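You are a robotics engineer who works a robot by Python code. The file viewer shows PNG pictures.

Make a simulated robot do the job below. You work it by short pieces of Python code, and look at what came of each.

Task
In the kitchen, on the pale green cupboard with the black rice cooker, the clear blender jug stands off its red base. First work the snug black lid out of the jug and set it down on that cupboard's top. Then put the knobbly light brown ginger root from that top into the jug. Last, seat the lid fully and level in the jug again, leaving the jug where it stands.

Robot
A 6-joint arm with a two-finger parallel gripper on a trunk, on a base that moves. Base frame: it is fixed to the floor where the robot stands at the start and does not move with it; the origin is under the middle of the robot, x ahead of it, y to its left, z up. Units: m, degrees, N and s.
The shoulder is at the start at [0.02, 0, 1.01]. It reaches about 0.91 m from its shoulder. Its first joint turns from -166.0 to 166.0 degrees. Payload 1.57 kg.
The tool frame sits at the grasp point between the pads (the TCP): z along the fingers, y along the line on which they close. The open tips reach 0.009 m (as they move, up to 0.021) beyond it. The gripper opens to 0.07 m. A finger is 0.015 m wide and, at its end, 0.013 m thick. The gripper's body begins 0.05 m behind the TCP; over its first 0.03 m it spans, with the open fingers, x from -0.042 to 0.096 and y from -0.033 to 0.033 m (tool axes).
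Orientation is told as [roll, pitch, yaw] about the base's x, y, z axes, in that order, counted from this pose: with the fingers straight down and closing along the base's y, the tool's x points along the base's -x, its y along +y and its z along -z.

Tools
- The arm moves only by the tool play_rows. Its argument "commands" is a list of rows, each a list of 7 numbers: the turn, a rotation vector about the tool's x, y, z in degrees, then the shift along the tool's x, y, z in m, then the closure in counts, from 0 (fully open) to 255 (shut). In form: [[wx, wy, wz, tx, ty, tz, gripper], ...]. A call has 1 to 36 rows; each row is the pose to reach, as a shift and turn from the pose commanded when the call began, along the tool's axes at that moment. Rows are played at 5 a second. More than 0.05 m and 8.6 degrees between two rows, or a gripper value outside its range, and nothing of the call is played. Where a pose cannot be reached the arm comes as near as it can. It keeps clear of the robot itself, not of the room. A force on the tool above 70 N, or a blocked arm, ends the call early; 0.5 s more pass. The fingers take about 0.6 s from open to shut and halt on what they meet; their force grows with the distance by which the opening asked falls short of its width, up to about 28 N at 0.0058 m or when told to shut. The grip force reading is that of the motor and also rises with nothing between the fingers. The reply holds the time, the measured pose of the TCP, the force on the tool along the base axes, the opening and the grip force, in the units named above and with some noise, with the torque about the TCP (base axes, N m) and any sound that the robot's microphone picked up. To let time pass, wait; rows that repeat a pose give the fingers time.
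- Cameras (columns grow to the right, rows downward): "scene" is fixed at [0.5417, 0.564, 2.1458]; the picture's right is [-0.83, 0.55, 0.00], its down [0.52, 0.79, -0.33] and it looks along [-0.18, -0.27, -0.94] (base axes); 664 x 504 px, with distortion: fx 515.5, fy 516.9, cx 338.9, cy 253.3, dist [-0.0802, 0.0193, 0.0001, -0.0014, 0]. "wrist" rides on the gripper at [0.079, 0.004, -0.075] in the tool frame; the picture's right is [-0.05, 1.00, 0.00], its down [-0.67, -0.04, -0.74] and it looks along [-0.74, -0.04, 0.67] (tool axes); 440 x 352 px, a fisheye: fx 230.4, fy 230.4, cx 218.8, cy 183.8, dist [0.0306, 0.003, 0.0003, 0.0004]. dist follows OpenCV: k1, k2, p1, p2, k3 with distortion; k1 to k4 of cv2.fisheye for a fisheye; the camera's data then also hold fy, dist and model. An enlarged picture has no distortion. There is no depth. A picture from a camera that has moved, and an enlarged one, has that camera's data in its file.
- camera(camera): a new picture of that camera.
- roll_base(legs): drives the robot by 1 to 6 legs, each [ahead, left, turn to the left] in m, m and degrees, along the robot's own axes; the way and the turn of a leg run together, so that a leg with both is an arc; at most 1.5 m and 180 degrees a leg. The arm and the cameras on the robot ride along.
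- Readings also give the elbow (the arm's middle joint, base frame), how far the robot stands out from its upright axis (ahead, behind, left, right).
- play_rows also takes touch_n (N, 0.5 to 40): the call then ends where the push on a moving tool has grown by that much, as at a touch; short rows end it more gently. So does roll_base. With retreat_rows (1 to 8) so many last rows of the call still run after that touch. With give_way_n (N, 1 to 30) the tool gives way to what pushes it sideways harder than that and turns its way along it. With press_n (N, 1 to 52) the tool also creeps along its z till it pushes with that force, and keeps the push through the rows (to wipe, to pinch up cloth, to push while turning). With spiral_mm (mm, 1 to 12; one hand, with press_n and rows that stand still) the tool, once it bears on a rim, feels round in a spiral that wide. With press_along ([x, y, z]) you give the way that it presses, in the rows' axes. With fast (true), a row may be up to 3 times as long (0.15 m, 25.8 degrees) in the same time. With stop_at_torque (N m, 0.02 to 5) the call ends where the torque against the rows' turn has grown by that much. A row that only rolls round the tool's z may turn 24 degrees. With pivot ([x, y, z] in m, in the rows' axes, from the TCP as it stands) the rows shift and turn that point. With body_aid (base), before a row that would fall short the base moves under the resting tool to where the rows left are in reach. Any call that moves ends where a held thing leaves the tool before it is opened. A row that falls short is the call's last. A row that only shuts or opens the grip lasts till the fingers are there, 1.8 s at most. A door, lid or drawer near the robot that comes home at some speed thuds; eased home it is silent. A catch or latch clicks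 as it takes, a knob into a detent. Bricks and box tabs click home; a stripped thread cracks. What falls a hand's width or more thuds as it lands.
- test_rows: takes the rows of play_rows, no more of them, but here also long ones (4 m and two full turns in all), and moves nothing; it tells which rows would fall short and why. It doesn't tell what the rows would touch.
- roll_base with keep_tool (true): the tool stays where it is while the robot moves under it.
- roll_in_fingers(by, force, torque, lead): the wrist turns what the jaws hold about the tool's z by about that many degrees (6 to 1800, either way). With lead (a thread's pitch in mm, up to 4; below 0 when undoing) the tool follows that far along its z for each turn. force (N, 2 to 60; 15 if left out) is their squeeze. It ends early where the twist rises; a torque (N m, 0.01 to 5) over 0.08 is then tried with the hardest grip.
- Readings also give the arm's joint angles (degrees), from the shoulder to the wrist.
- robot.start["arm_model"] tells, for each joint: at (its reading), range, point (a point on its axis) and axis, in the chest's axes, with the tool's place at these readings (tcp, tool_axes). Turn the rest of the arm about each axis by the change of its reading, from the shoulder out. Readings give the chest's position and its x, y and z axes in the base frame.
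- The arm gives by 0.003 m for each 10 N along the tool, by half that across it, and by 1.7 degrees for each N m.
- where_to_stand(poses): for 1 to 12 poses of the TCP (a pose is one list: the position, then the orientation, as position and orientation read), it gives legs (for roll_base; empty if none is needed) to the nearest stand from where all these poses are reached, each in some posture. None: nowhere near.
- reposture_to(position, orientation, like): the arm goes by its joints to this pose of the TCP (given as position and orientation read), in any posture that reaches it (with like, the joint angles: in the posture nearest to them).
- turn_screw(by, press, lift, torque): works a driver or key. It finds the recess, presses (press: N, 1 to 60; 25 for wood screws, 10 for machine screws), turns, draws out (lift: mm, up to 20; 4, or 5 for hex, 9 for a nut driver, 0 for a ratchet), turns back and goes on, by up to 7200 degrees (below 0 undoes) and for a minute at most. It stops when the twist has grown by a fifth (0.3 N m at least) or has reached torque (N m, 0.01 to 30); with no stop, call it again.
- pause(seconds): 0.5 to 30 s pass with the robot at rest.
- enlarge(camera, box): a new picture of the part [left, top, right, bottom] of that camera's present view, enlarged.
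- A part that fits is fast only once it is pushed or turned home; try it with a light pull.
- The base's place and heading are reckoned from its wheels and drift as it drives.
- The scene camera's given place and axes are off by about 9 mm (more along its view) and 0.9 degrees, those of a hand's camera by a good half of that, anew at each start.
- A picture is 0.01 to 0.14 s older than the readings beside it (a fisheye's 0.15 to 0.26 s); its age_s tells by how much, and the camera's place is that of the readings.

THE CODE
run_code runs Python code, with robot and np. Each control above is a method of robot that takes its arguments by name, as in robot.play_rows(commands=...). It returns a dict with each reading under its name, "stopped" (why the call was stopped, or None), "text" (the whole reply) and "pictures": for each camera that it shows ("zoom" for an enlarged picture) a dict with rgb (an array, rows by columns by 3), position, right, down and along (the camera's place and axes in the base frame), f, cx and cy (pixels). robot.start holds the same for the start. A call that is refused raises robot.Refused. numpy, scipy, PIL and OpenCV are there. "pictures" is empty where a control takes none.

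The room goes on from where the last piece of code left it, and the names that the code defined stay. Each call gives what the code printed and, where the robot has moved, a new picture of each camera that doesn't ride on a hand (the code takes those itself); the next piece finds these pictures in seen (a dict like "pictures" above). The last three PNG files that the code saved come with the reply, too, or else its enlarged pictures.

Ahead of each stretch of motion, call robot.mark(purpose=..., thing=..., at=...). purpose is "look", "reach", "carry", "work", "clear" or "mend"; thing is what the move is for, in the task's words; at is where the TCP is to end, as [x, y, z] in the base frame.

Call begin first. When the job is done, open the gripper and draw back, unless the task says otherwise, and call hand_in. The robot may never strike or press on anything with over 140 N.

Request:
begin()

```text
The code runs in /workdir/runs/start0.
t: 0.0
position: [0.3037, -0.103, 1.3026]
orientation: [-0.1, 0.1, 0.0]
wrist_force: [-1.5, -0.2, 0.5]
torque: [0.03, 0.01, 0.03]
finger_gap: 0.0695
finger_force: 0.1
joint angles: [20.0, -11.9, 0.0, 88.2, -0.1, 103.7, -20.0]
elbow: [-0.0164, 0.0091, 1.3705]
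robot x, y, heading: [-0.0002, 0.0, 0.1]
stands out: [0.353, 0.325, 0.285, 0.285]
chest position: [0.001, -0.0007, 1.0098]
chest axes: [[1.0, 0.0, -0.0005], [0.0, 1.0, -0.0005], [0.0005, 0.0005, 1.0]]
at 0 s; pictures: scene
```

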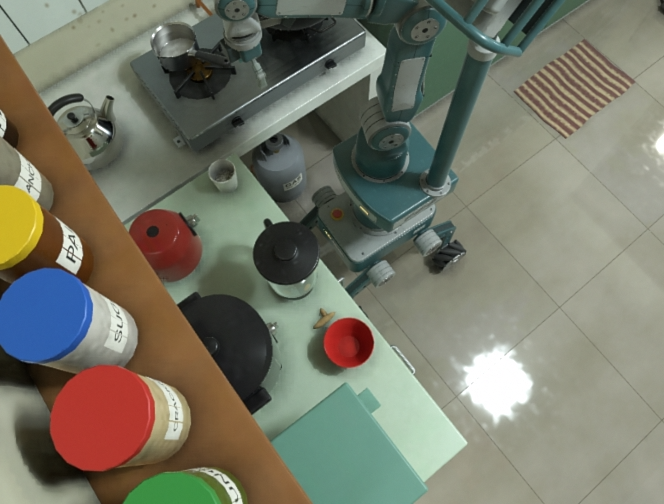

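```python
import numpy as np, cv2, json
from PIL import Image
print({k:v for k,v in robot.start.items() if k not in('pictures','text')})
s=robot.start['pictures']
print(s.keys())
print({k:v for k,v in s['scene'].items() if k!='rgb'})
z=robot.enlarge(camera='scene',box=[220,190,400,390])
print(z['text']); print({k:v for k,v in z['pictures']['zoom'].items() if k!='rgb'})
Image.fromarray(z['pictures']['zoom']['rgb']).save('z1.png')
w=robot.camera(camera='wrist')
print({k:v for k,v in w['pictures']['wrist'].items() if k!='rgb'})
Image.fromarray(w['pictures']['wrist']['rgb']).resize((880,704),Image.LANCZOS).save('w1.png')
Image.fromarray(s['scene']['rgb']).resize((1328,1008),Image.LANCZOS).save('s1.png')
```

```text
{'stopped': None, 't': 0.0, 'position': [0.3037, -0.103, 1.3026], 'orientation': [-0.1, 0.1, 0.0], 'wrist_force': [-1.5, -0.2, 0.5], 'torque': [0.03, 0.01, 0.03], 'finger_gap': 0.0695, 'finger_force': 0.1, 'joint angles': [20.0, -11.9, 0.0, 88.2, -0.1, 103.7, -20.0], 'elbow': [-0.0164, 0.0091, 1.3705], 'robot x, y, heading': [-0.0002, 0.0, 0.1], 'stands out': [0.353, 0.325, 0.285, 0.285], 'chest position': [0.001, -0.0007, 1.0098], 'chest axes': [[1.0, 0.0, -0.0005], [0.0, 1.0, -0.0005], [0.0005, 0.0005, 1.0]], 'arm_model': {'at': [19.96, -11.94, 0.0, 88.16, -0.09, 103.71, -19.97], 'range': [[-164.0, 164.0], [-84.0, 118.0], [0.0, 0.0], [2.0, 147.0], [-164.0, 164.0], [-115.0, 115.0], [-172.0, 172.0]], 'point': [[0.0196, -0.0004, -0.1664], [0.0195, -0.0005, 0.0011], [-0.0017, 0.0071, 0.1074], [-0.0161, 0.0122, 0.3633], [0.0799, -0.0227, 0.4275], [0.302, -0.1034, 0.4856], [0.302, -0.1035, 0.4156]], 'axis': [[0.0005, 0.0005, -1.0], [0.3413, 0.94, 0.0006], [0.0, 0.0, 0.0], [0.3413, 0.94, 0.0006], [0.9128, -0.3316, 0.2385], [0.3417, 0.9398, -0.001], [0.001, -0.0014, -1.0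]], 'slides': [False, False, False, False, False, False, False], 'tcp': [0.3022, -0.1037, 0.2945], 'tool_axes': [[-1.0, 0.0001, -0.001], [0.0001, 1.0, -0.0014], [0.001, -0.0014, -1.0]]}}
dict_keys(['scene', 'wrist'])
{'position': array([0.5417, 0.564 , 2.1458]), 'right': array([-0.8341,  0.5516,  0.    ]), 'down': array([ 0.521 ,  0.7879, -0.3285]), 'along': array([-0.1812, -0.274 , -0.9445]), 'f': 515.5, 'cx': 338.9, 'cy': 253.3, 'fy': 516.9, 'dist': array([-0.0802,  0.0193,  0.0001, -0.0014,  0.    ]), 'model': 'radial', 'age_s': 0.046}
2.51 times; it has an f, cx and cy of its own
{'position': array([0.5417, 0.564 , 2.1458]), 'right': array([-0.8341,  0.5516,  0.    ]), 'down': array([ 0.521 ,  0.7879, -0.3285]), 'along': array([-0.1812, -0.274 , -0.9445]), 'f': 1293.7, 'cx': 405.0, 'cy': 159.0, 'age_s': 0.046}
{'position': array([ 0.2236, -0.0978,  1.378 ]), 'right': array([ 0.053 ,  0.9986, -0.0018]), 'down': array([ 0.6667, -0.034 ,  0.7445]), 'along': array([ 0.7435, -0.0406, -0.6675]), 'f': 230.4, 'cx': 218.8, 'cy': 183.8, 'fy': 230.4, 'dist': array([0.0306, 0.003 , 0.0003, 0.0004]), 'model': 'fisheye', 'age_s': 0.174}
at 0 s; pictures: z1.png, w1.png, s1.png
```

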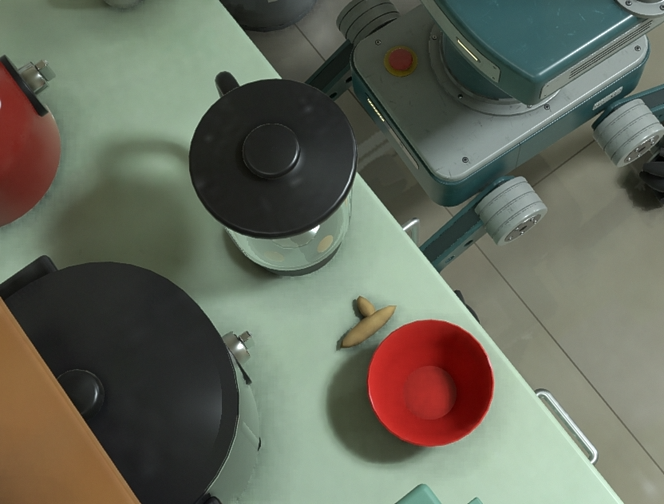

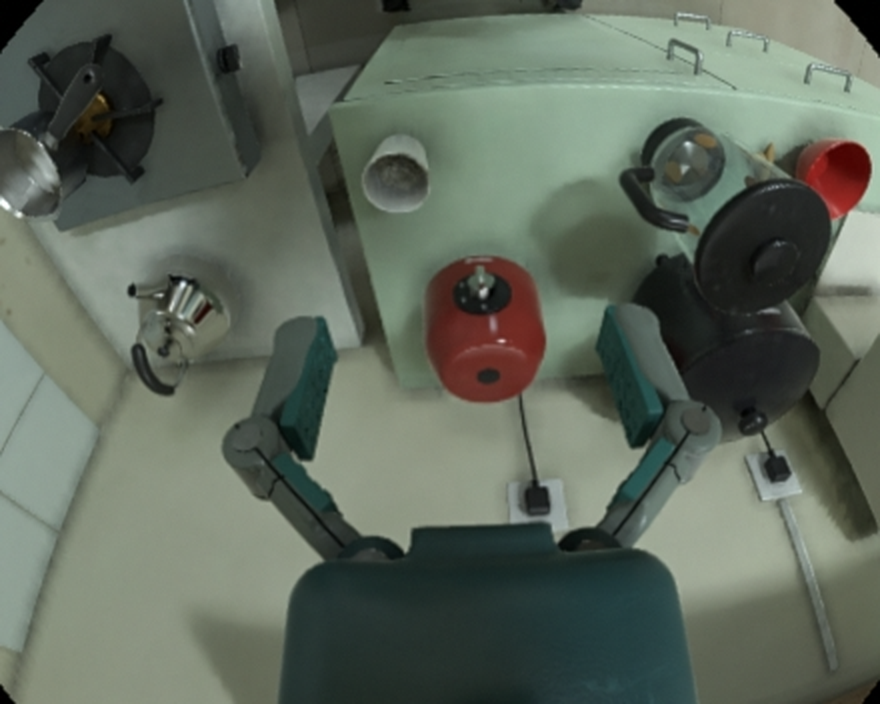

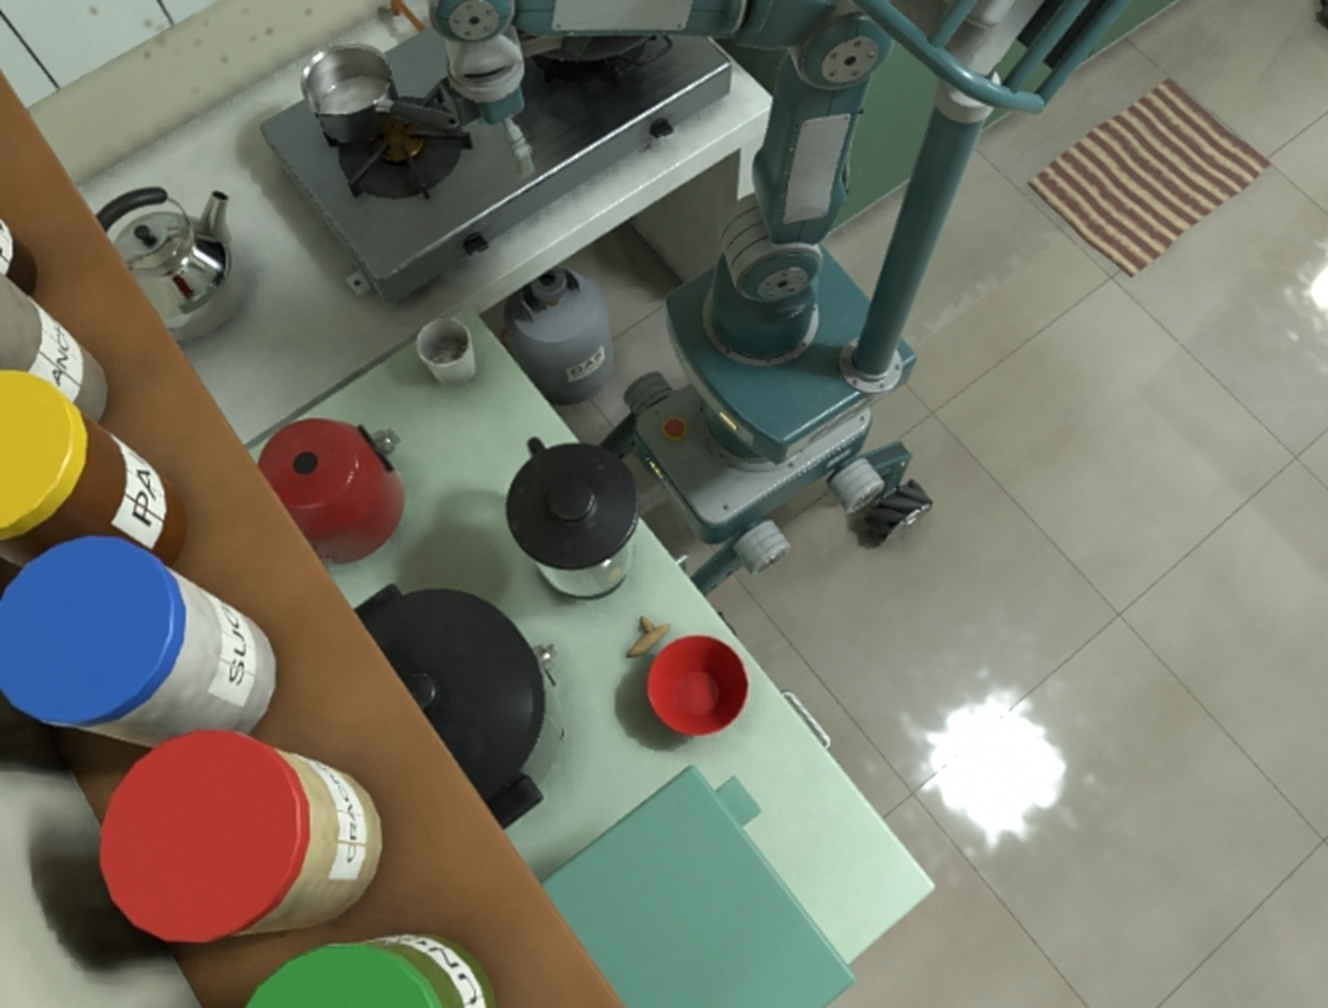

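```python
def ray(c,u,v):
    fy=c.get('fy',c['f'])
    K=np.array([[c['f'],0,c['cx']],[0,fy,c['cy']],[0,0,1.]])
    p=np.array([[[u,v]]],float)
    m=c.get('model')
    if m=='fisheye': q=cv2.fisheye.undistortPoints(p,K,np.array(c['dist'],float))[0,0]
    elif m=='radial': q=cv2.undistortPoints(p,K,np.array(c['dist'],float))[0,0]
    else: q=[(u-c['cx'])/c['f'],(v-c['cy'])/fy]
    d=np.array(c['along'])+q[0]*np.array(c['right'])+q[1]*np.array(c['down'])
    return np.array(c['position'],float),d/np.linalg.norm(d)
def proj(c,P):
    P=np.atleast_2d(P)-np.array(c['position'])
    Q=np.stack([P@c['right'],P@c['down'],P@c['along']],1)
    fy=c.get('fy',c['f'])
    K=np.array([[c['f'],0,c['cx']],[0,fy,c['cy']],[0,0,1.]])
    m=c.get('model')
    if m=='fisheye': return cv2.fisheye.projectPoints(Q[None],np.zeros(3),np.zeros(3),K,np.array(c['dist'],float))[0][0]
    if m=='radial': return cv2.projectPoints(Q,np.zeros(3),np.zeros(3),K,np.array(c['dist'],float))[0][:,0]
    return np.stack([Q[:,0]/Q[:,2]*c['f']+c['cx'],Q[:,1]/Q[:,2]*fy+c['cy']],1)
def tri(*rs):
    A=np.zeros((3,3));b=np.zeros(3)
    for o,d in rs:
        M=np.eye(3)-np.outer(d,d);A+=M;b+=M@o
    p=np.linalg.solve(A,b)
    return p,[np.linalg.norm(np.cross(p-o,d)) for o,d in rs]
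def onz(c,u,v,z):
    o,d=ray(c,u,v);return o+d*(z-o[2])/d[2]
def zoom(cam,box,name):
    z=robot.enlarge(camera=cam,box=box)['pictures']['zoom']
    Image.fromarray(z['rgb']).save(name);return z
np.set_printoptions(precision=4,suppress=True)
S0=s['scene'];W0=w['pictures']['wrist']
Za=zoom('scene',[236,205,346,315],'za.png')
Zb=zoom('wrist',[300,50,440,170],'zb.png')
Zc=zoom('scene',[295,290,385,375],'zc.png')
for q in (Za,Zb,Zc): print(q['rgb'].shape,{k:v for k,v in q.items() if k!='rgb'})
```

```text
(504, 664, 3) {'position': array([0.5417, 0.564 , 2.1458]), 'right': array([-0.8341,  0.5516,  0.    ]), 'down': array([ 0.521 ,  0.7879, -0.3285]), 'along': array([-0.1812, -0.274 , -0.9445]), 'f': 2360.8, 'cx': 552.1, 'cy': 221.3, 'age_s': 0.046}
(440, 440, 3) {'position': array([ 0.2236, -0.0978,  1.378 ]), 'right': array([ 0.053 ,  0.9986, -0.0018]), 'down': array([ 0.6667, -0.034 ,  0.7445]), 'along': array([ 0.7435, -0.0406, -0.6675]), 'f': 358.6, 'cx': -131.7, 'cy': 403.8, 'age_s': 0.174}
(504, 664, 3) {'position': array([0.5417, 0.564 , 2.1458]), 'right': array([-0.8341,  0.5516,  0.    ]), 'down': array([ 0.521 ,  0.7879, -0.3285]), 'along': array([-0.1812, -0.274 , -0.9445]), 'f': 3042.7, 'cx': 325.0, 'cy': -216.1, 'age_s': 0.046}
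at 0 s; pictures: za.png, zb.png, zc.png
```

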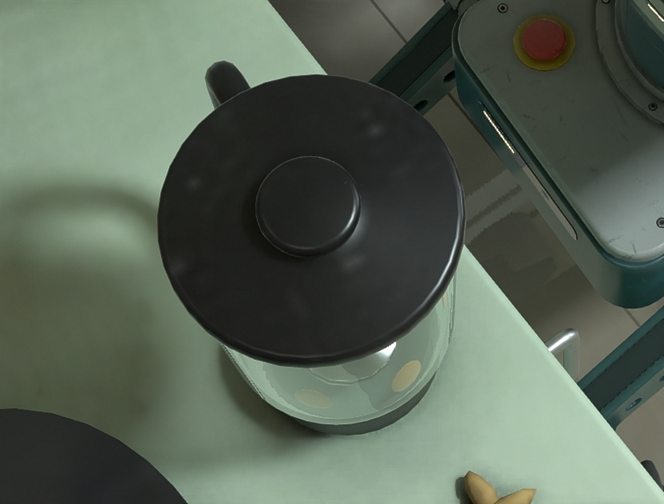

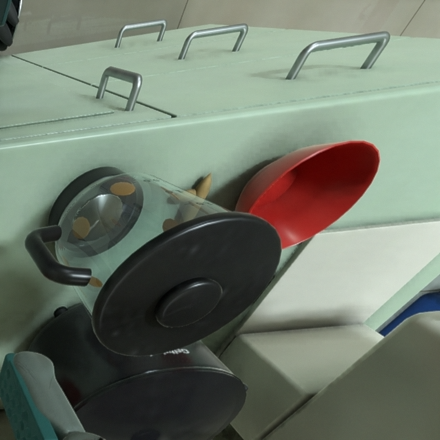

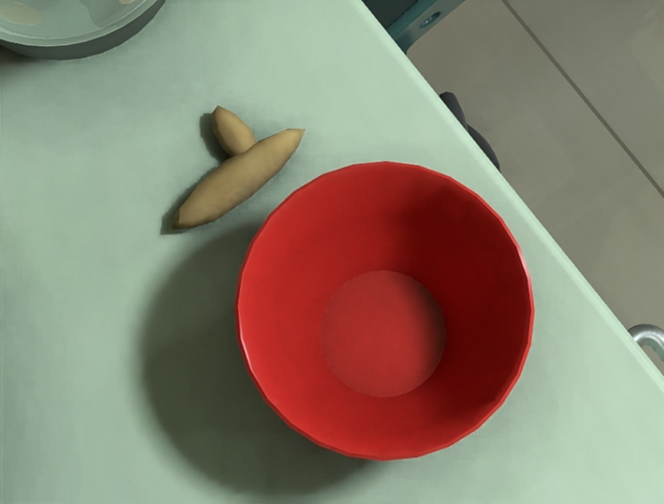

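```python
print('knob top',tri(ray(Za,307,203),ray(Zb,192,305)))
print('ginger tip',tri(ray(Zc,304,130),ray(Zb,210,174)))
print('cupboard corner',tri(ray(S0,470/2,308/2),ray(W0,330/2,105/2)))
print('base top',tri(ray(S0,305/2,462/2),ray(W0,488/2,376/2)))
print('cup rim',tri(ray(S0,444/2,343/2),ray(W0,395/2,183/2)))
Zd=zoom('wrist',[150,20,290,160],'zd.png')
Ze=zoom('scene',[120,140,280,300],'ze.png')
```

```text
knob top (array([0.4278, 0.1878, 1.0895]), [np.float64(0.00391699940743924), np.float64(0.003916999407439233)])
ginger tip (array([0.3889, 0.319 , 0.865 ]), [np.float64(0.0013238650971886638), np.float64(0.0013238650971886222)])
cupboard corner (array([ 0.3703, -0.2365,  0.8284]), [np.float64(0.004361377869798462), np.float64(0.004361377869798438)])
base top (array([ 0.6639, -0.0602,  1.0019]), [np.float64(0.0024466305862011), np.float64(0.0024466305862010473)])
cup rim (array([ 0.4389, -0.157 ,  0.9181]), [np.float64(0.0017004967488446086), np.float64(0.0017004967488445607)])
at 0 s; pictures: zd.png, ze.png
```

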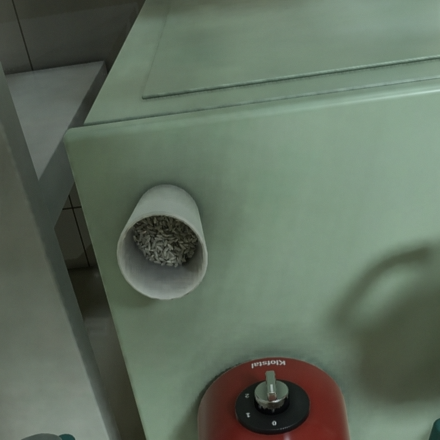

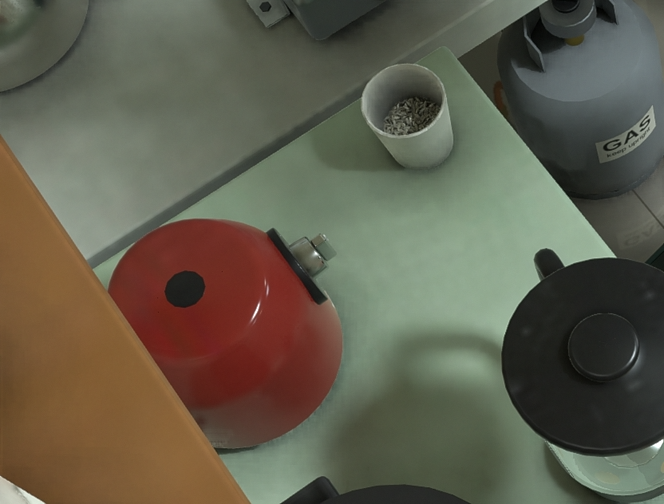

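```python
Zg=zoom('scene',[200,0,310,100],'zg.png')
for z in (0.84,0.85,0.86):
    print(z,'ginger',onz(Zc,304,130,z+.01),onz(Zc,175,226,z+.01),onz(Zc,219,106,z+.01),onz(Zc,240,177,z+.01))
    print('  bowl bottom',onz(Zc,383,334,z+0.005),'rim',onz(Zc,386,310,z+.06),onz(Zc,237,310,z+.06))
    print('  edge',onz(Zc,362,0,z),onz(Zc,664,392,z),onz(Ze,448,47,z),onz(Ze,613,255,z))
    print('  jug bottom',onz(Za,328,330,z))
    print('  cup',onz(Ze,418,137,z),'redbase',onz(Ze,243,350,z),onz(Ze,343,350,z),'knob',onz(Ze,328,245,z+.06))
    print('  cooker',onz(S0,422/2,690/2,z+.25),onz(S0,545/2,690/2,z+.2),onz(S0,395/2,587/2,z+.18))
print(robot.start['arm_model'])
```

```text
0.84 ginger [0.3884 0.3156 0.85  ] [0.4576 0.3202 0.85  ] [0.4134 0.2864 0.85  ] [0.4228 0.3177 0.85  ]
  bowl bottom [0.4084 0.4072 0.845 ] rim [0.4075 0.4064 0.9   ] [0.4583 0.3727 0.9   ]
  edge [0.3335 0.2789 0.84  ] [0.3219 0.4928 0.84  ] [ 0.3715 -0.2322  0.84  ] [0.3536 0.0293 0.84  ]
  jug bottom [0.4355 0.1693 0.84  ]
  cup [ 0.4401 -0.1667  0.84  ] redbase [ 0.6667 -0.0713  0.84  ] [ 0.5947 -0.0236  0.84  ] knob [ 0.5579 -0.0865  0.9   ]
  cooker [0.6681 0.2788 1.09  ] [0.563 0.338 1.04 ] [0.6456 0.1411 1.02  ]
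0.85 ginger [0.3896 0.3176 0.86  ] [0.4583 0.322  0.86  ] [0.4144 0.2885 0.86  ] [0.4237 0.3196 0.86  ]
  bowl bottom [0.4094 0.4084 0.855 ] rim [0.4086 0.4076 0.91  ] [0.459  0.3743 0.91  ]
  edge [0.3351 0.2811 0.85  ] [0.3236 0.4933 0.85  ] [ 0.3728 -0.2261  0.85  ] [0.355  0.0334 0.85  ]
  jug bottom [0.4363 0.1723 0.85  ]
  cup [ 0.4409 -0.1611  0.85  ] redbase [ 0.6658 -0.0664  0.85  ] [ 0.5943 -0.0191  0.85  ] knob [ 0.5577 -0.0812  0.91  ]
  cooker [0.6669 0.2815 1.1   ] [0.5628 0.34   1.05  ] [0.6447 0.1448 1.03  ]
0.86 ginger [0.3907 0.3195 0.87  ] [0.4589 0.3239 0.87  ] [0.4153 0.2907 0.87  ] [0.4246 0.3215 0.87  ]
  bowl bottom [0.4104 0.4096 0.865 ] rim [0.4097 0.4089 0.92  ] [0.4597 0.3758 0.92  ]
  edge [0.3367 0.2832 0.86  ] [0.3253 0.4939 0.86  ] [ 0.3741 -0.22    0.86  ] [0.3564 0.0375 0.86  ]
  jug bottom [0.4371 0.1753 0.86  ]
  cup [ 0.4417 -0.1555  0.86  ] redbase [ 0.6648 -0.0615  0.86  ] [ 0.5939 -0.0146  0.86  ] knob [ 0.5576 -0.076   0.92  ]
  cooker [0.6657 0.2842 1.11  ] [0.5626 0.3421 1.06  ] [0.6438 0.1486 1.04  ]
{'at': [19.96, -11.94, 0.0, 88.16, -0.09, 103.71, -19.97], 'range': [[-164.0, 164.0], [-84.0, 118.0], [0.0, 0.0], [2.0, 147.0], [-164.0, 164.0], [-115.0, 115.0], [-172.0, 172.0]], 'point': [[0.0196, -0.0004, -0.1664], [0.0195, -0.0005, 0.0011], [-0.0017, 0.0071, 0.1074], [-0.0161, 0.0122, 0.3633], [0.0799, -0.0227, 0.4275], [0.302, -0.1034, 0.4856], [0.302, -0.1035, 0.4156]], 'axis': [[0.0005, 0.0005, -1.0], [0.3413, 0.94, 0.0006], [0.0, 0.0, 0.0], [0.3413, 0.94, 0.0006], [0.9128, -0.3316, 0.2385], [0.3417, 0.9398, -0.001], [0.001, -0.0014, -1.0]], 'slides': [False, False, False, False, False, False, False], 'tcp': [0.3022, -0.1037, 0.2945], 'tool_axes': [[-1.0, 0.0001, -0.001], [0.0001, 1.0, -0.0014], [0.001, -0.0014, -1.0]]}
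at 0 s; pictures: zg.png
```

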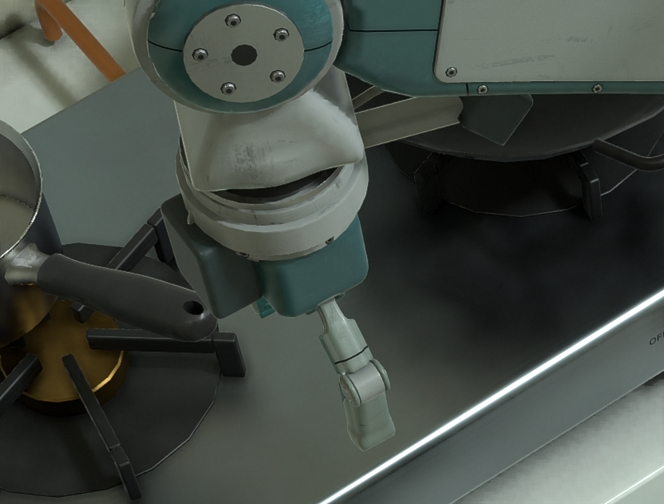

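```python
from scipy.spatial.transform import Rotation as Rot, Slerp
R0=np.diag([-1.,1,-1])
def Rof(o): return Rot.from_euler('xyz',o,degrees=True).as_matrix()@R0
def oof(R): return Rot.from_matrix(R@R0).as_euler('xyz',degrees=True)
cmd={'p':np.array(robot.start['position']),'R':Rof(robot.start['orientation']),'g':0}
log=[]
def brief(r):
    print({k:r.get(k) for k in('t','stopped','position','orientation','wrist_force','torque','finger_gap','finger_force')})
def torows(poses):
    rows=[]
    for p,R,g in poses:
        rv=Rot.from_matrix(cmd['R'].T@R).as_rotvec(degrees=True)
        t=cmd['R'].T@(np.array(p)-cmd['p'])
        rows.append([*map(float,rv),*map(float,t),int(round(g))])
    return rows
def play(poses,**kw):
    r=robot.play_rows(commands=torows(poses),**kw)
    log.append(r)
    if r['stopped'] or 'press_n' in kw or 'give_way_n' in kw:
        cmd['p']=np.array(r['position']);cmd['R']=Rof(r['orientation'])
    else:
        cmd['p']=np.array(poses[-1][0],float);cmd['R']=poses[-1][1]
    cmd['g']=poses[-1][2]
    brief(r);return r
def path(wps,vmax=0.04,wmax=7.0,blend=0.03,nmin=3):
    # wps: list of (p, orientation, g); rounded corners, eased speed
    P=[cmd['p']]+[np.array(w[0],float) for w in wps]
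    Rs=[cmd['R']]+[Rof(w[1]) for w in wps]
    G=[cmd['g']]+[w[2] for w in wps]
    L=[max(np.linalg.norm(P[i+1]-P[i]),np.degrees(Rot.from_matrix(Rs[i].T@Rs[i+1]).magnitude())/wmax*vmax,1e-5) for i in range(len(P)-1)]
    c=np.r_[0,np.cumsum(L)];T=c[-1]
    sl=Slerp(c,Rot.from_matrix(Rs));P=np.array(P)
    def lin(s): return np.array([np.interp(s,c,P[:,k]) for k in range(3)])
    def pos(s):
        b=min(blend,s,T-s)
        return lin(np.linspace(s-b,s+b,21)).mean(1)
    n=max(nmin,int(np.ceil(T/vmax))+3)
    v=np.minimum(1,np.minimum(np.arange(n)+.6,n-np.arange(n)-.4)/2.8)
    ss=np.minimum(np.cumsum(v)/v.sum()*T,T)
    return [(pos(s),sl(s).as_matrix(),np.interp(s,c,G)) for s in ss]
def wpic(name,k=2):
    c=robot.camera(camera='wrist')['pictures']['wrist']
    Image.fromarray(c['rgb']).resize((440*k,352*k),Image.LANCZOS).save(name);return c
ps=path([([0.428,0.186,1.17],[0,0,0],0)])
print(robot.test_rows(commands=torows(ps))['text'])
robot.mark(purpose='reach',thing='black lid',at=[0.43,0.186,1.088])
r=play(ps)
print(r['text'])
W1=wpic('w.png')
Z1=zoom('wrist',[100,0,330,230],'z.png')
```

```text
every row is in reach
{'t': 3.5, 'stopped': None, 'position': [0.4281, 0.1858, 1.1701], 'orientation': [-0.2, 0.1, 0.0], 'wrist_force': [0.7, -0.7, -0.2], 'torque': [0.02, -0.04, 0.01], 'finger_gap': 0.0695, 'finger_force': 0.1}
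t: 3.5
position: [0.4281, 0.1858, 1.1701]
orientation: [-0.2, 0.1, 0.0]
wrist_force: [0.7, -0.7, -0.2]
torque: [0.02, -0.04, 0.01]
finger_gap: 0.0695
finger_force: 0.1
joint angles: [-24.5, 7.7, 0.0, 88.3, -0.1, 84.0, 24.5]
elbow: [0.1009, 0.0335, 1.3647]
joints allow a turn about the tool's z of: [140.0, -190.0]
robot x, y, heading: [-0.0002, 0.0, 0.1]
stands out: [0.479, 0.326, 0.285, 0.285]
chest position: [0.0018, 0.001, 1.0092]
chest axes: [[1.0, 0.0, -0.001], [0.0, 1.0, -0.0013], [0.001, 0.0013, 1.0]]
at 4 s; pictures: scene, w.png, z.png
```

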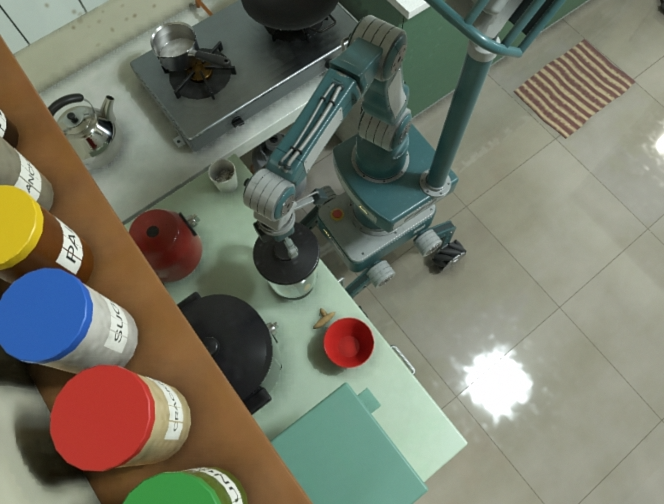

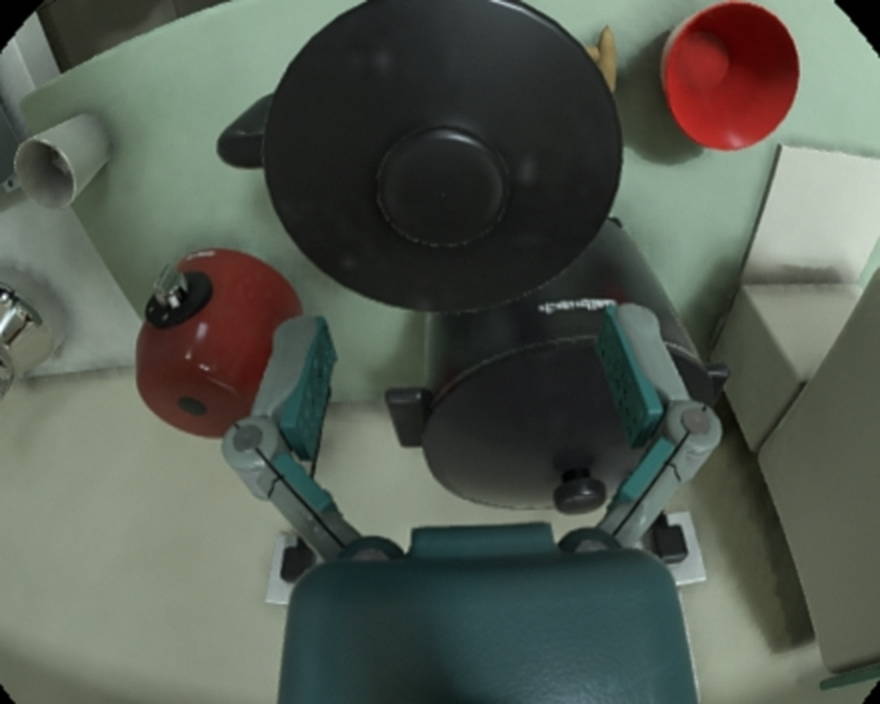

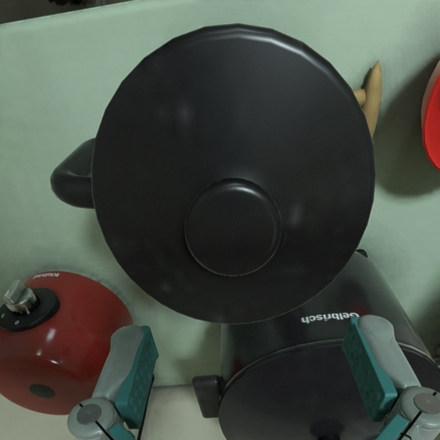

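```python
def gam(c,name,k=2,g=0.55):
    a=(255*(c['rgb']/255.)**g).astype(np.uint8)
    Image.fromarray(a).resize((a.shape[1]*k,a.shape[0]*k),Image.LANCZOS).save(name)
Z2=robot.enlarge(camera='wrist',box=[175,48,267,140])['pictures']['zoom']
gam(Z2,'a.png');gam(Z1,'b.png');gam(Zb,'c.png')
for q in (W1,Z1,Z2): print({k:v for k,v in q.items() if k!='rgb'})
```

```text
{'position': array([0.3484, 0.19  , 1.2468]), 'right': array([ 0.0538,  0.9986, -0.0043]), 'down': array([ 0.6666, -0.0327,  0.7446]), 'along': array([ 0.7434, -0.0429, -0.6675]), 'f': 230.4, 'cx': 218.8, 'cy': 183.8, 'fy': 230.4, 'dist': array([0.0306, 0.003 , 0.0003, 0.0004]), 'model': 'fisheye', 'age_s': 0.17}
{'position': array([0.3484, 0.19  , 1.2468]), 'right': array([ 0.0538,  0.9986, -0.0043]), 'down': array([ 0.6666, -0.0327,  0.7446]), 'along': array([ 0.7434, -0.0429, -0.6675]), 'f': 318.8, 'cx': 228.6, 'cy': 361.5, 'age_s': 0.17}
{'position': array([0.3484, 0.19  , 1.2468]), 'right': array([ 0.0538,  0.9986, -0.0043]), 'down': array([ 0.6666, -0.0327,  0.7446]), 'along': array([ 0.7434, -0.0429, -0.6675]), 'f': 921.3, 'cx': 209.5, 'cy': 616.7, 'age_s': 0.17}
at 4 s; pictures: a.png, b.png, c.png
```

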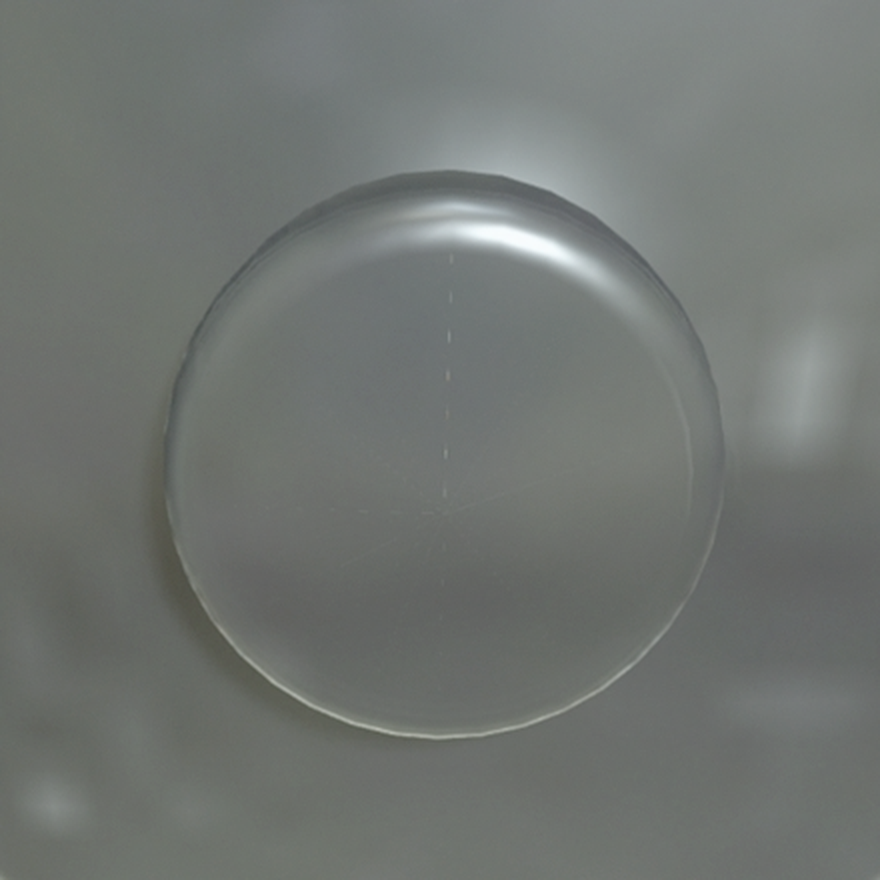

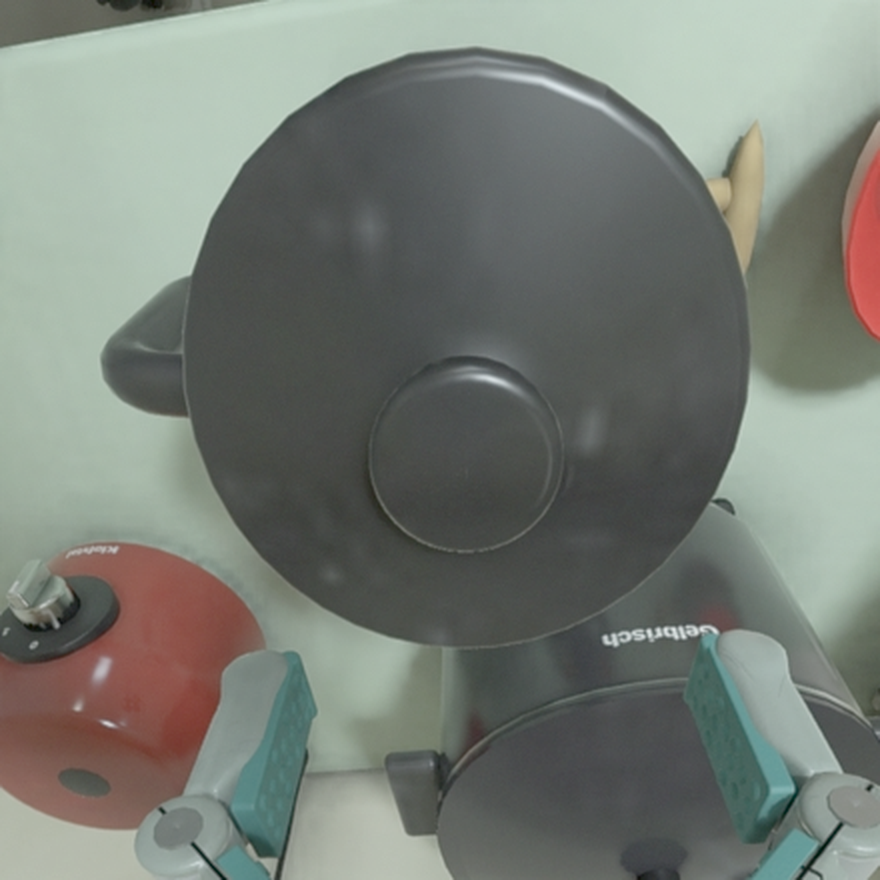

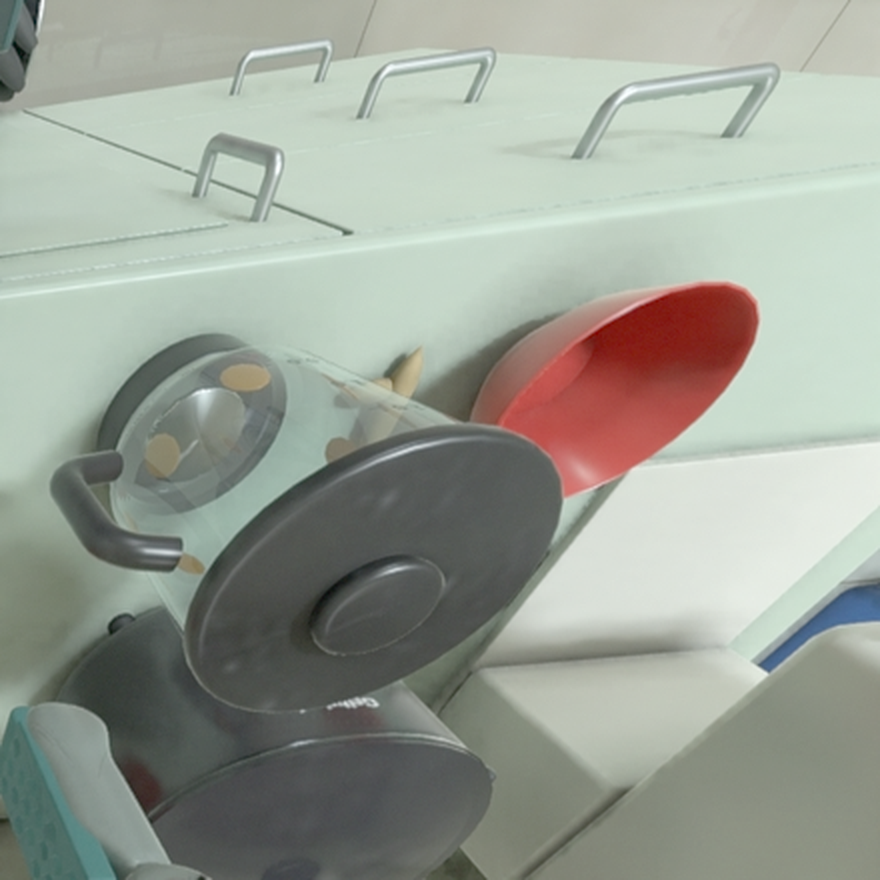

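```python
from scipy.optimize import least_squares
h=lambda u,v:((u-.5)/2,(v-.5)/2)
kr=[ray(Z2,*h(443,512)),ray(Zb,*h(383,610)),ray(Za,307,203)]
print('knob',tri(*kr[:2]),tri(*kr))
print('ginger tip',tri(ray(Z1,*h(756,121)),ray(Zb,*h(420,348))),tri(ray(Z1,*h(756,121)),ray(Zc,304,130)))
rim1=[(187,400),(205,475),(245,550),(300,600),(390,640),(470,647),(560,632),(650,582),(712,503),(742,415)]
rimb=[(200,680),(240,706),(290,712),(350,698),(420,668),(480,628),(530,578),(558,530)]
def fitc(obs,x0):
    def f(x):
        return np.concatenate([[np.linalg.norm(onz(c,u,v,x[2])[:2]-x[:2])-x[3] for u,v in pts] for c,pts in obs])
    q=least_squares(f,x0);return q.x,np.abs(q.fun).max()
print('lid top rim',fitc([(Z1,[h(*p) for p in rim1]),(Zb,[h(*p) for p in rimb])],[.43,.186,1.07,.074]))
k1=[(178,545),(225,640),(300,703),(370,730),(440,738),(540,718),(630,665),(700,575)]
kb=[(320,643),(350,654),(390,645),(425,620),(444,590)]
print('knob top rim',fitc([(Z2,[h(*p) for p in k1]),(Zb,[h(*p) for p in kb])],[.43,.186,1.09,.024]))
# fingers in the camera
Rm=Rof(r['orientation']);pm=np.array(r['position'])
for sy in(-1,1):
  for sx in (1,-1):
    print(sy,sx,proj(Z1,pm+Rm@np.array([sx*.0075,sy*.03475,.009]))*2+.5)
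Z3=robot.enlarge(camera='wrist',box=[105,140,205,240])['pictures']['zoom'];gam(Z3,'a.png',2,.8)
Z4=robot.enlarge(camera='wrist',box=[270,135,370,235])['pictures']['zoom'];gam(Z4,'b.png',2,.8)
Z5=robot.enlarge(camera='wrist',box=[280,0,410,100])['pictures']['zoom'];gam(Z5,'c.png',2,.8)
```

```text
knob (array([0.4249, 0.1875, 1.091 ]), [np.float64(0.0017709099615642063), np.float64(0.0017709099615641584)]) (array([0.4278, 0.1874, 1.089 ]), [np.float64(0.0002351877393903401), np.float64(0.003920363185186871), np.float64(0.0037493393974202863)])
ginger tip (array([0.3862, 0.3151, 0.8698]), [np.float64(0.00030996330507318293), np.float64(0.0003099633050732208)]) (array([0.3885, 0.3179, 0.8596]), [np.float64(0.001093141773340868), np.float64(0.0010931417733408355)])
lid top rim (array([0.425 , 0.1867, 1.0753, 0.0735]), np.float64(0.0025254188296293806))
knob top rim (array([0.4254, 0.1872, 1.0898, 0.0245]), np.float64(0.0019226194757701771))
-1 1 [[261.0879 642.3084]]
-1 -1 [[283.0141 701.1164]]
1 1 [[659.6774 625.9502]]
1 -1 [[645.2636 687.6434]]
at 4 s; pictures: a.png, b.png, c.png
```

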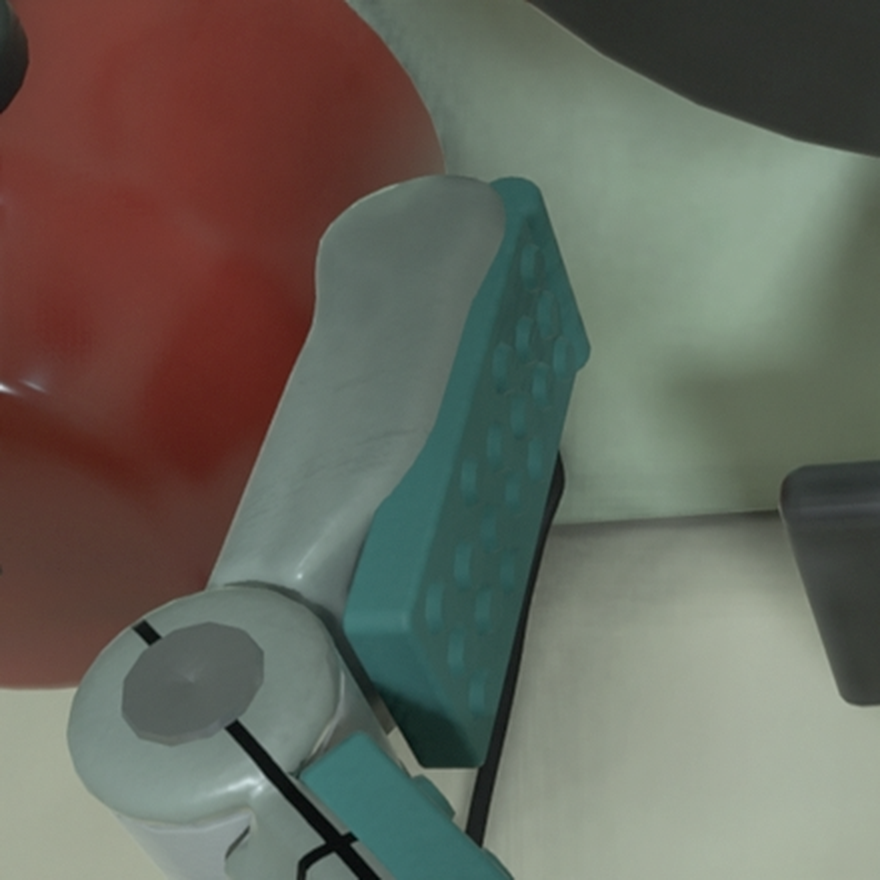

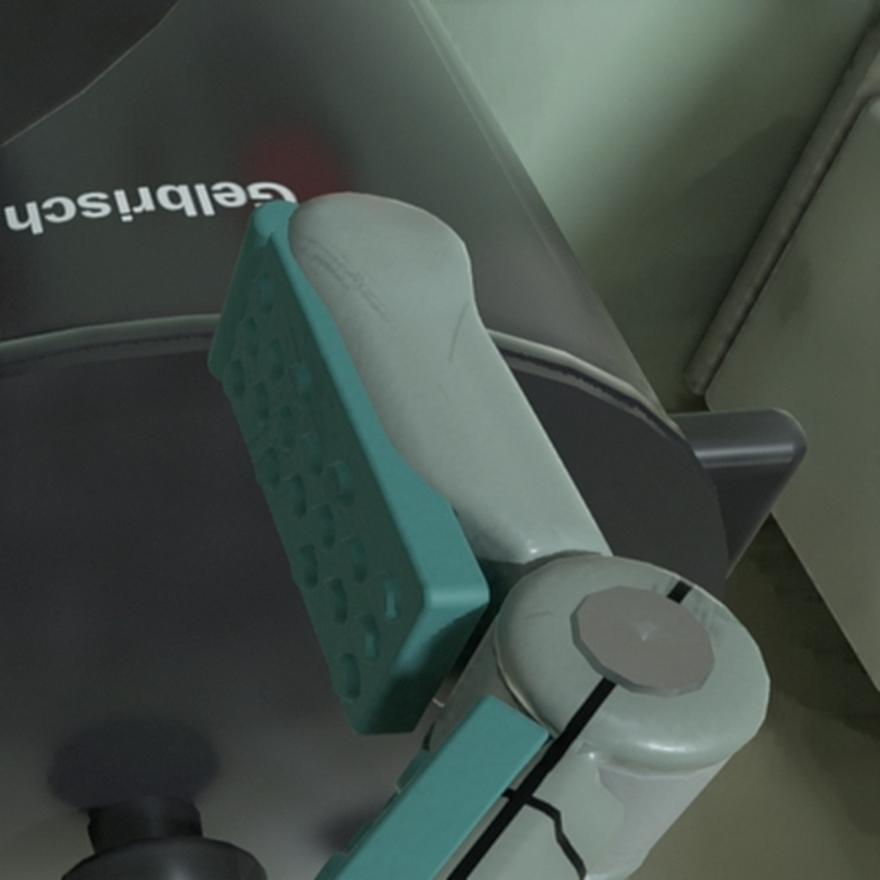

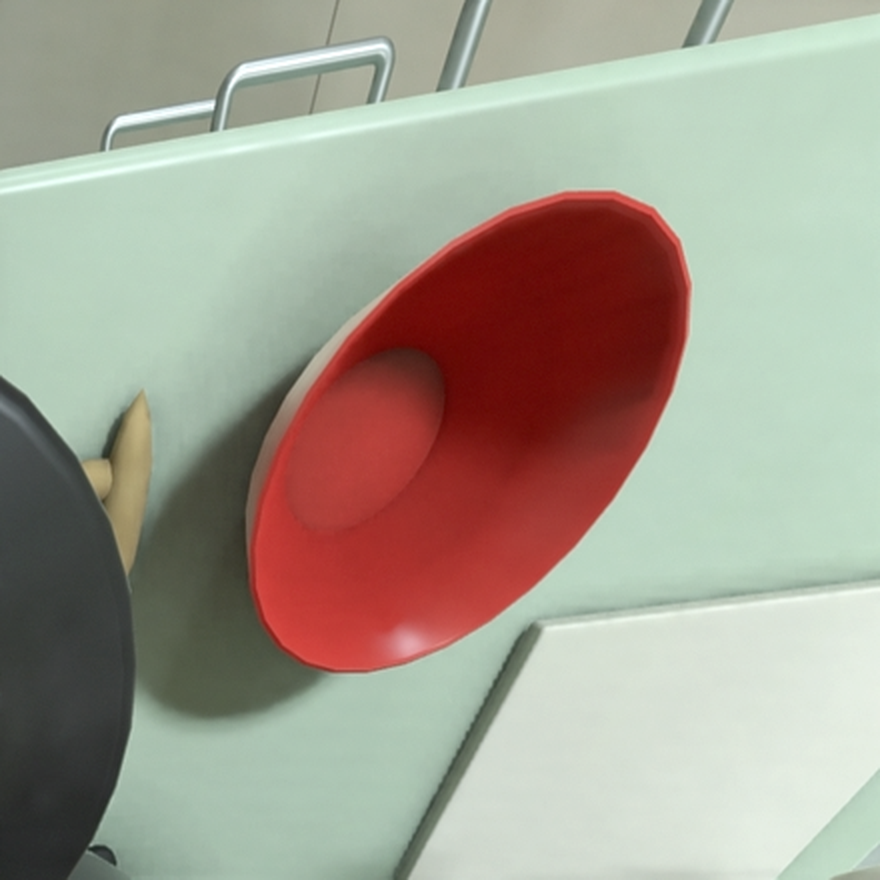

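```python
T0=(np.array(robot.start['position']),Rof(robot.start['orientation']));T1=(pm,Rm)
for c in (W0,Zb,Zd): c['T']=T0
for c in (W1,Z1,Z2,Z3,Z4,Z5): c['T']=T1
def cor(c,x=None):
    x=CAL if x is None else x
    e=x[:6] if 'T' in c else x[6:12]
    A=np.stack([c['right'],c['down'],c['along']],1)
    B=A@Rot.from_rotvec(e[3:]).as_matrix()
    d=dict(c);d['position']=c['position']+A@e[:3];d['right'],d['down'],d['along']=B.T
    return d
pts={'knob':[(Z2,h(443,512)),(Zb,h(383,610)),(Za,(307,203))],
 'gtip':[(Z5,h(143,390)),(Zb,h(420,348)),(Zc,(304,130))],
 'basetop':[(Ze,(184.5,289)),(W0,h(488,376)),(Z1,h(84,782))],
 'cookknob':[(W0,h(752,424)),(W1,h(581,497))],
 'bowlbot':[(Z5,h(365,443)),(Zc,(383,334))],
 'cup':[(Ze,(402,99.5)),(Zd,(162,257.5)),(W1,h(45,174))]}
names=list(pts)
X0=np.concatenate([tri(*[ray(c,*p) for c,p in pts[n]])[0] for n in names])
fing=[(Z3,-1,[(536,183),(590,355),(410,620),(480,767),(192,680)]),(Z4,1,[(254,208),(209,365),(427,598),(358,733),(645,635)])]
def ang(c,p,P):
    o,d=ray(c,*p);v=P-o;return np.cross(d,v/np.linalg.norm(v))
def res(x):
    out=[x[:3]/.004,x[3:6]/np.radians(.4),x[6:9]/.008,x[9:12]/np.radians(.7)]
    fx,fy_,fz,hz,cx_,cy_,cz_=x[12:19]
    out.append([(fx-.0075)/.0007,(fy_-.03475)/.0004,(fz-.009)/.0007])
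    for c,sy,pp in fing:
        Ps=[[fx,sy*fy_,fz],[-fx,sy*fy_,fz],[fx,sy*fy_,hz],[-fx,sy*fy_,hz],[cx_,sy*cy_,cz_]]
        for p,P in zip(pp,Ps): out.append(ang(cor(c,x),h(*p),c['T'][0]+c['T'][1]@np.array(P))/.004)
    for i,n in enumerate(names):
        for c,p in pts[n]: out.append(ang(cor(c,x),p,x[19+3*i:22+3*i])/(.003 if 'T' in c else .001))
    return np.concatenate(out)
q=least_squares(res,np.r_[np.zeros(12),.0075,.03475,.009,-.015,.008,.046,-.02,X0],x_scale=.01)
CAL=q.x[:12];print(CAL[:3],np.degrees(CAL[3:6]),CAL[6:9],np.degrees(CAL[9:]),q.x[12:19],q.cost)
for i,n in enumerate(names): print(n,q.x[19+3*i:22+3*i])
print('lid top rim',fitc([(cor(Z1),[h(*p) for p in rim1]),(cor(Zb),[h(*p) for p in rimb]),(cor(Za),[(159,225),(170,165),(215,110),(270,80),(325,74),(390,92),(440,135)])],[.43,.186,1.07,.074]))
print('knob top rim',fitc([(cor(Z2),[h(*p) for p in k1]),(cor(Zb),[h(*p) for p in kb])],[.43,.186,1.09,.024]))
b5=[(690,290),(655,208),(580,191),(450,243),(335,353),(252,560),(300,664),(370,670),(500,617),(615,497),(678,375)]
bc=[(237,312),(265,220),(340,168),(405,162),(490,203),(534,310),(500,400),(410,458),(320,445),(255,378)]
print('bowl rim',fitc([(cor(Z5),[h(*p) for p in b5]),(cor(Zc),bc)],[.41,.41,.91,.06]))
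```

```text
[-0.0067 -0.0019  0.0026] [-0.0455 -0.0631  0.2742] [-0.0025 -0.0006  0.0089] [0.2145 0.1542 0.9446] [ 0.0073  0.0349  0.0088 -0.0228  0.0098  0.0437 -0.0275] 14.877033553618965
knob [0.4262 0.1806 1.0893]
gtip [0.3879 0.3113 0.864 ]
basetop [ 0.6547 -0.0677  1.0061]
cookknob [0.6704 0.2744 1.0933]
bowlbot [0.4084 0.4014 0.8572]
cup [ 0.4299 -0.1587  0.932 ]
lid top rim (array([0.4259, 0.1804, 1.0734, 0.073 ]), np.float64(0.001902346188413645))
knob top rim (array([0.4262, 0.1806, 1.0879, 0.0241]), np.float64(0.0007438072854680441))
bowl rim (array([0.4084, 0.4001, 0.9163, 0.0597]), np.float64(0.001298883233978733))
at 4 s; pictures: none, as the robot has not moved
```

```python
def wz(box,r=None):
    r=r or log[-1]
    c=robot.enlarge(camera='wrist',box=box)['pictures']['zoom'];c['T']=(np.array(r['position']),Rof(r['orientation']));return c
robot.mark(purpose='reach',thing='black lid',at=[0.426,0.1805,1.094])
r=play(path([([0.426,0.1805,1.096],[0,0,0],25)],vmax=0.025))
Z6=wz([150,110,310,270]);gam(Z6,'a.png')
W2=wpic('w.png');W2['T']=Z6['T']
print(proj(cor(Z6),[0.4262,0.1806,1.0893])*2+.5)
```

```text
{'t': 5.0, 'stopped': None, 'position': [0.4251, 0.178, 1.0961], 'orientation': [-0.1, 0.2, 0.0], 'wrist_force': [-0.2, 0.0, -0.3], 'torque': [-0.02, -0.01, 0.01], 'finger_gap': 0.0649, 'finger_force': 0.1}
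[[433.8539 330.9996]]
at 5 s; pictures: scene, a.png, w.png
```

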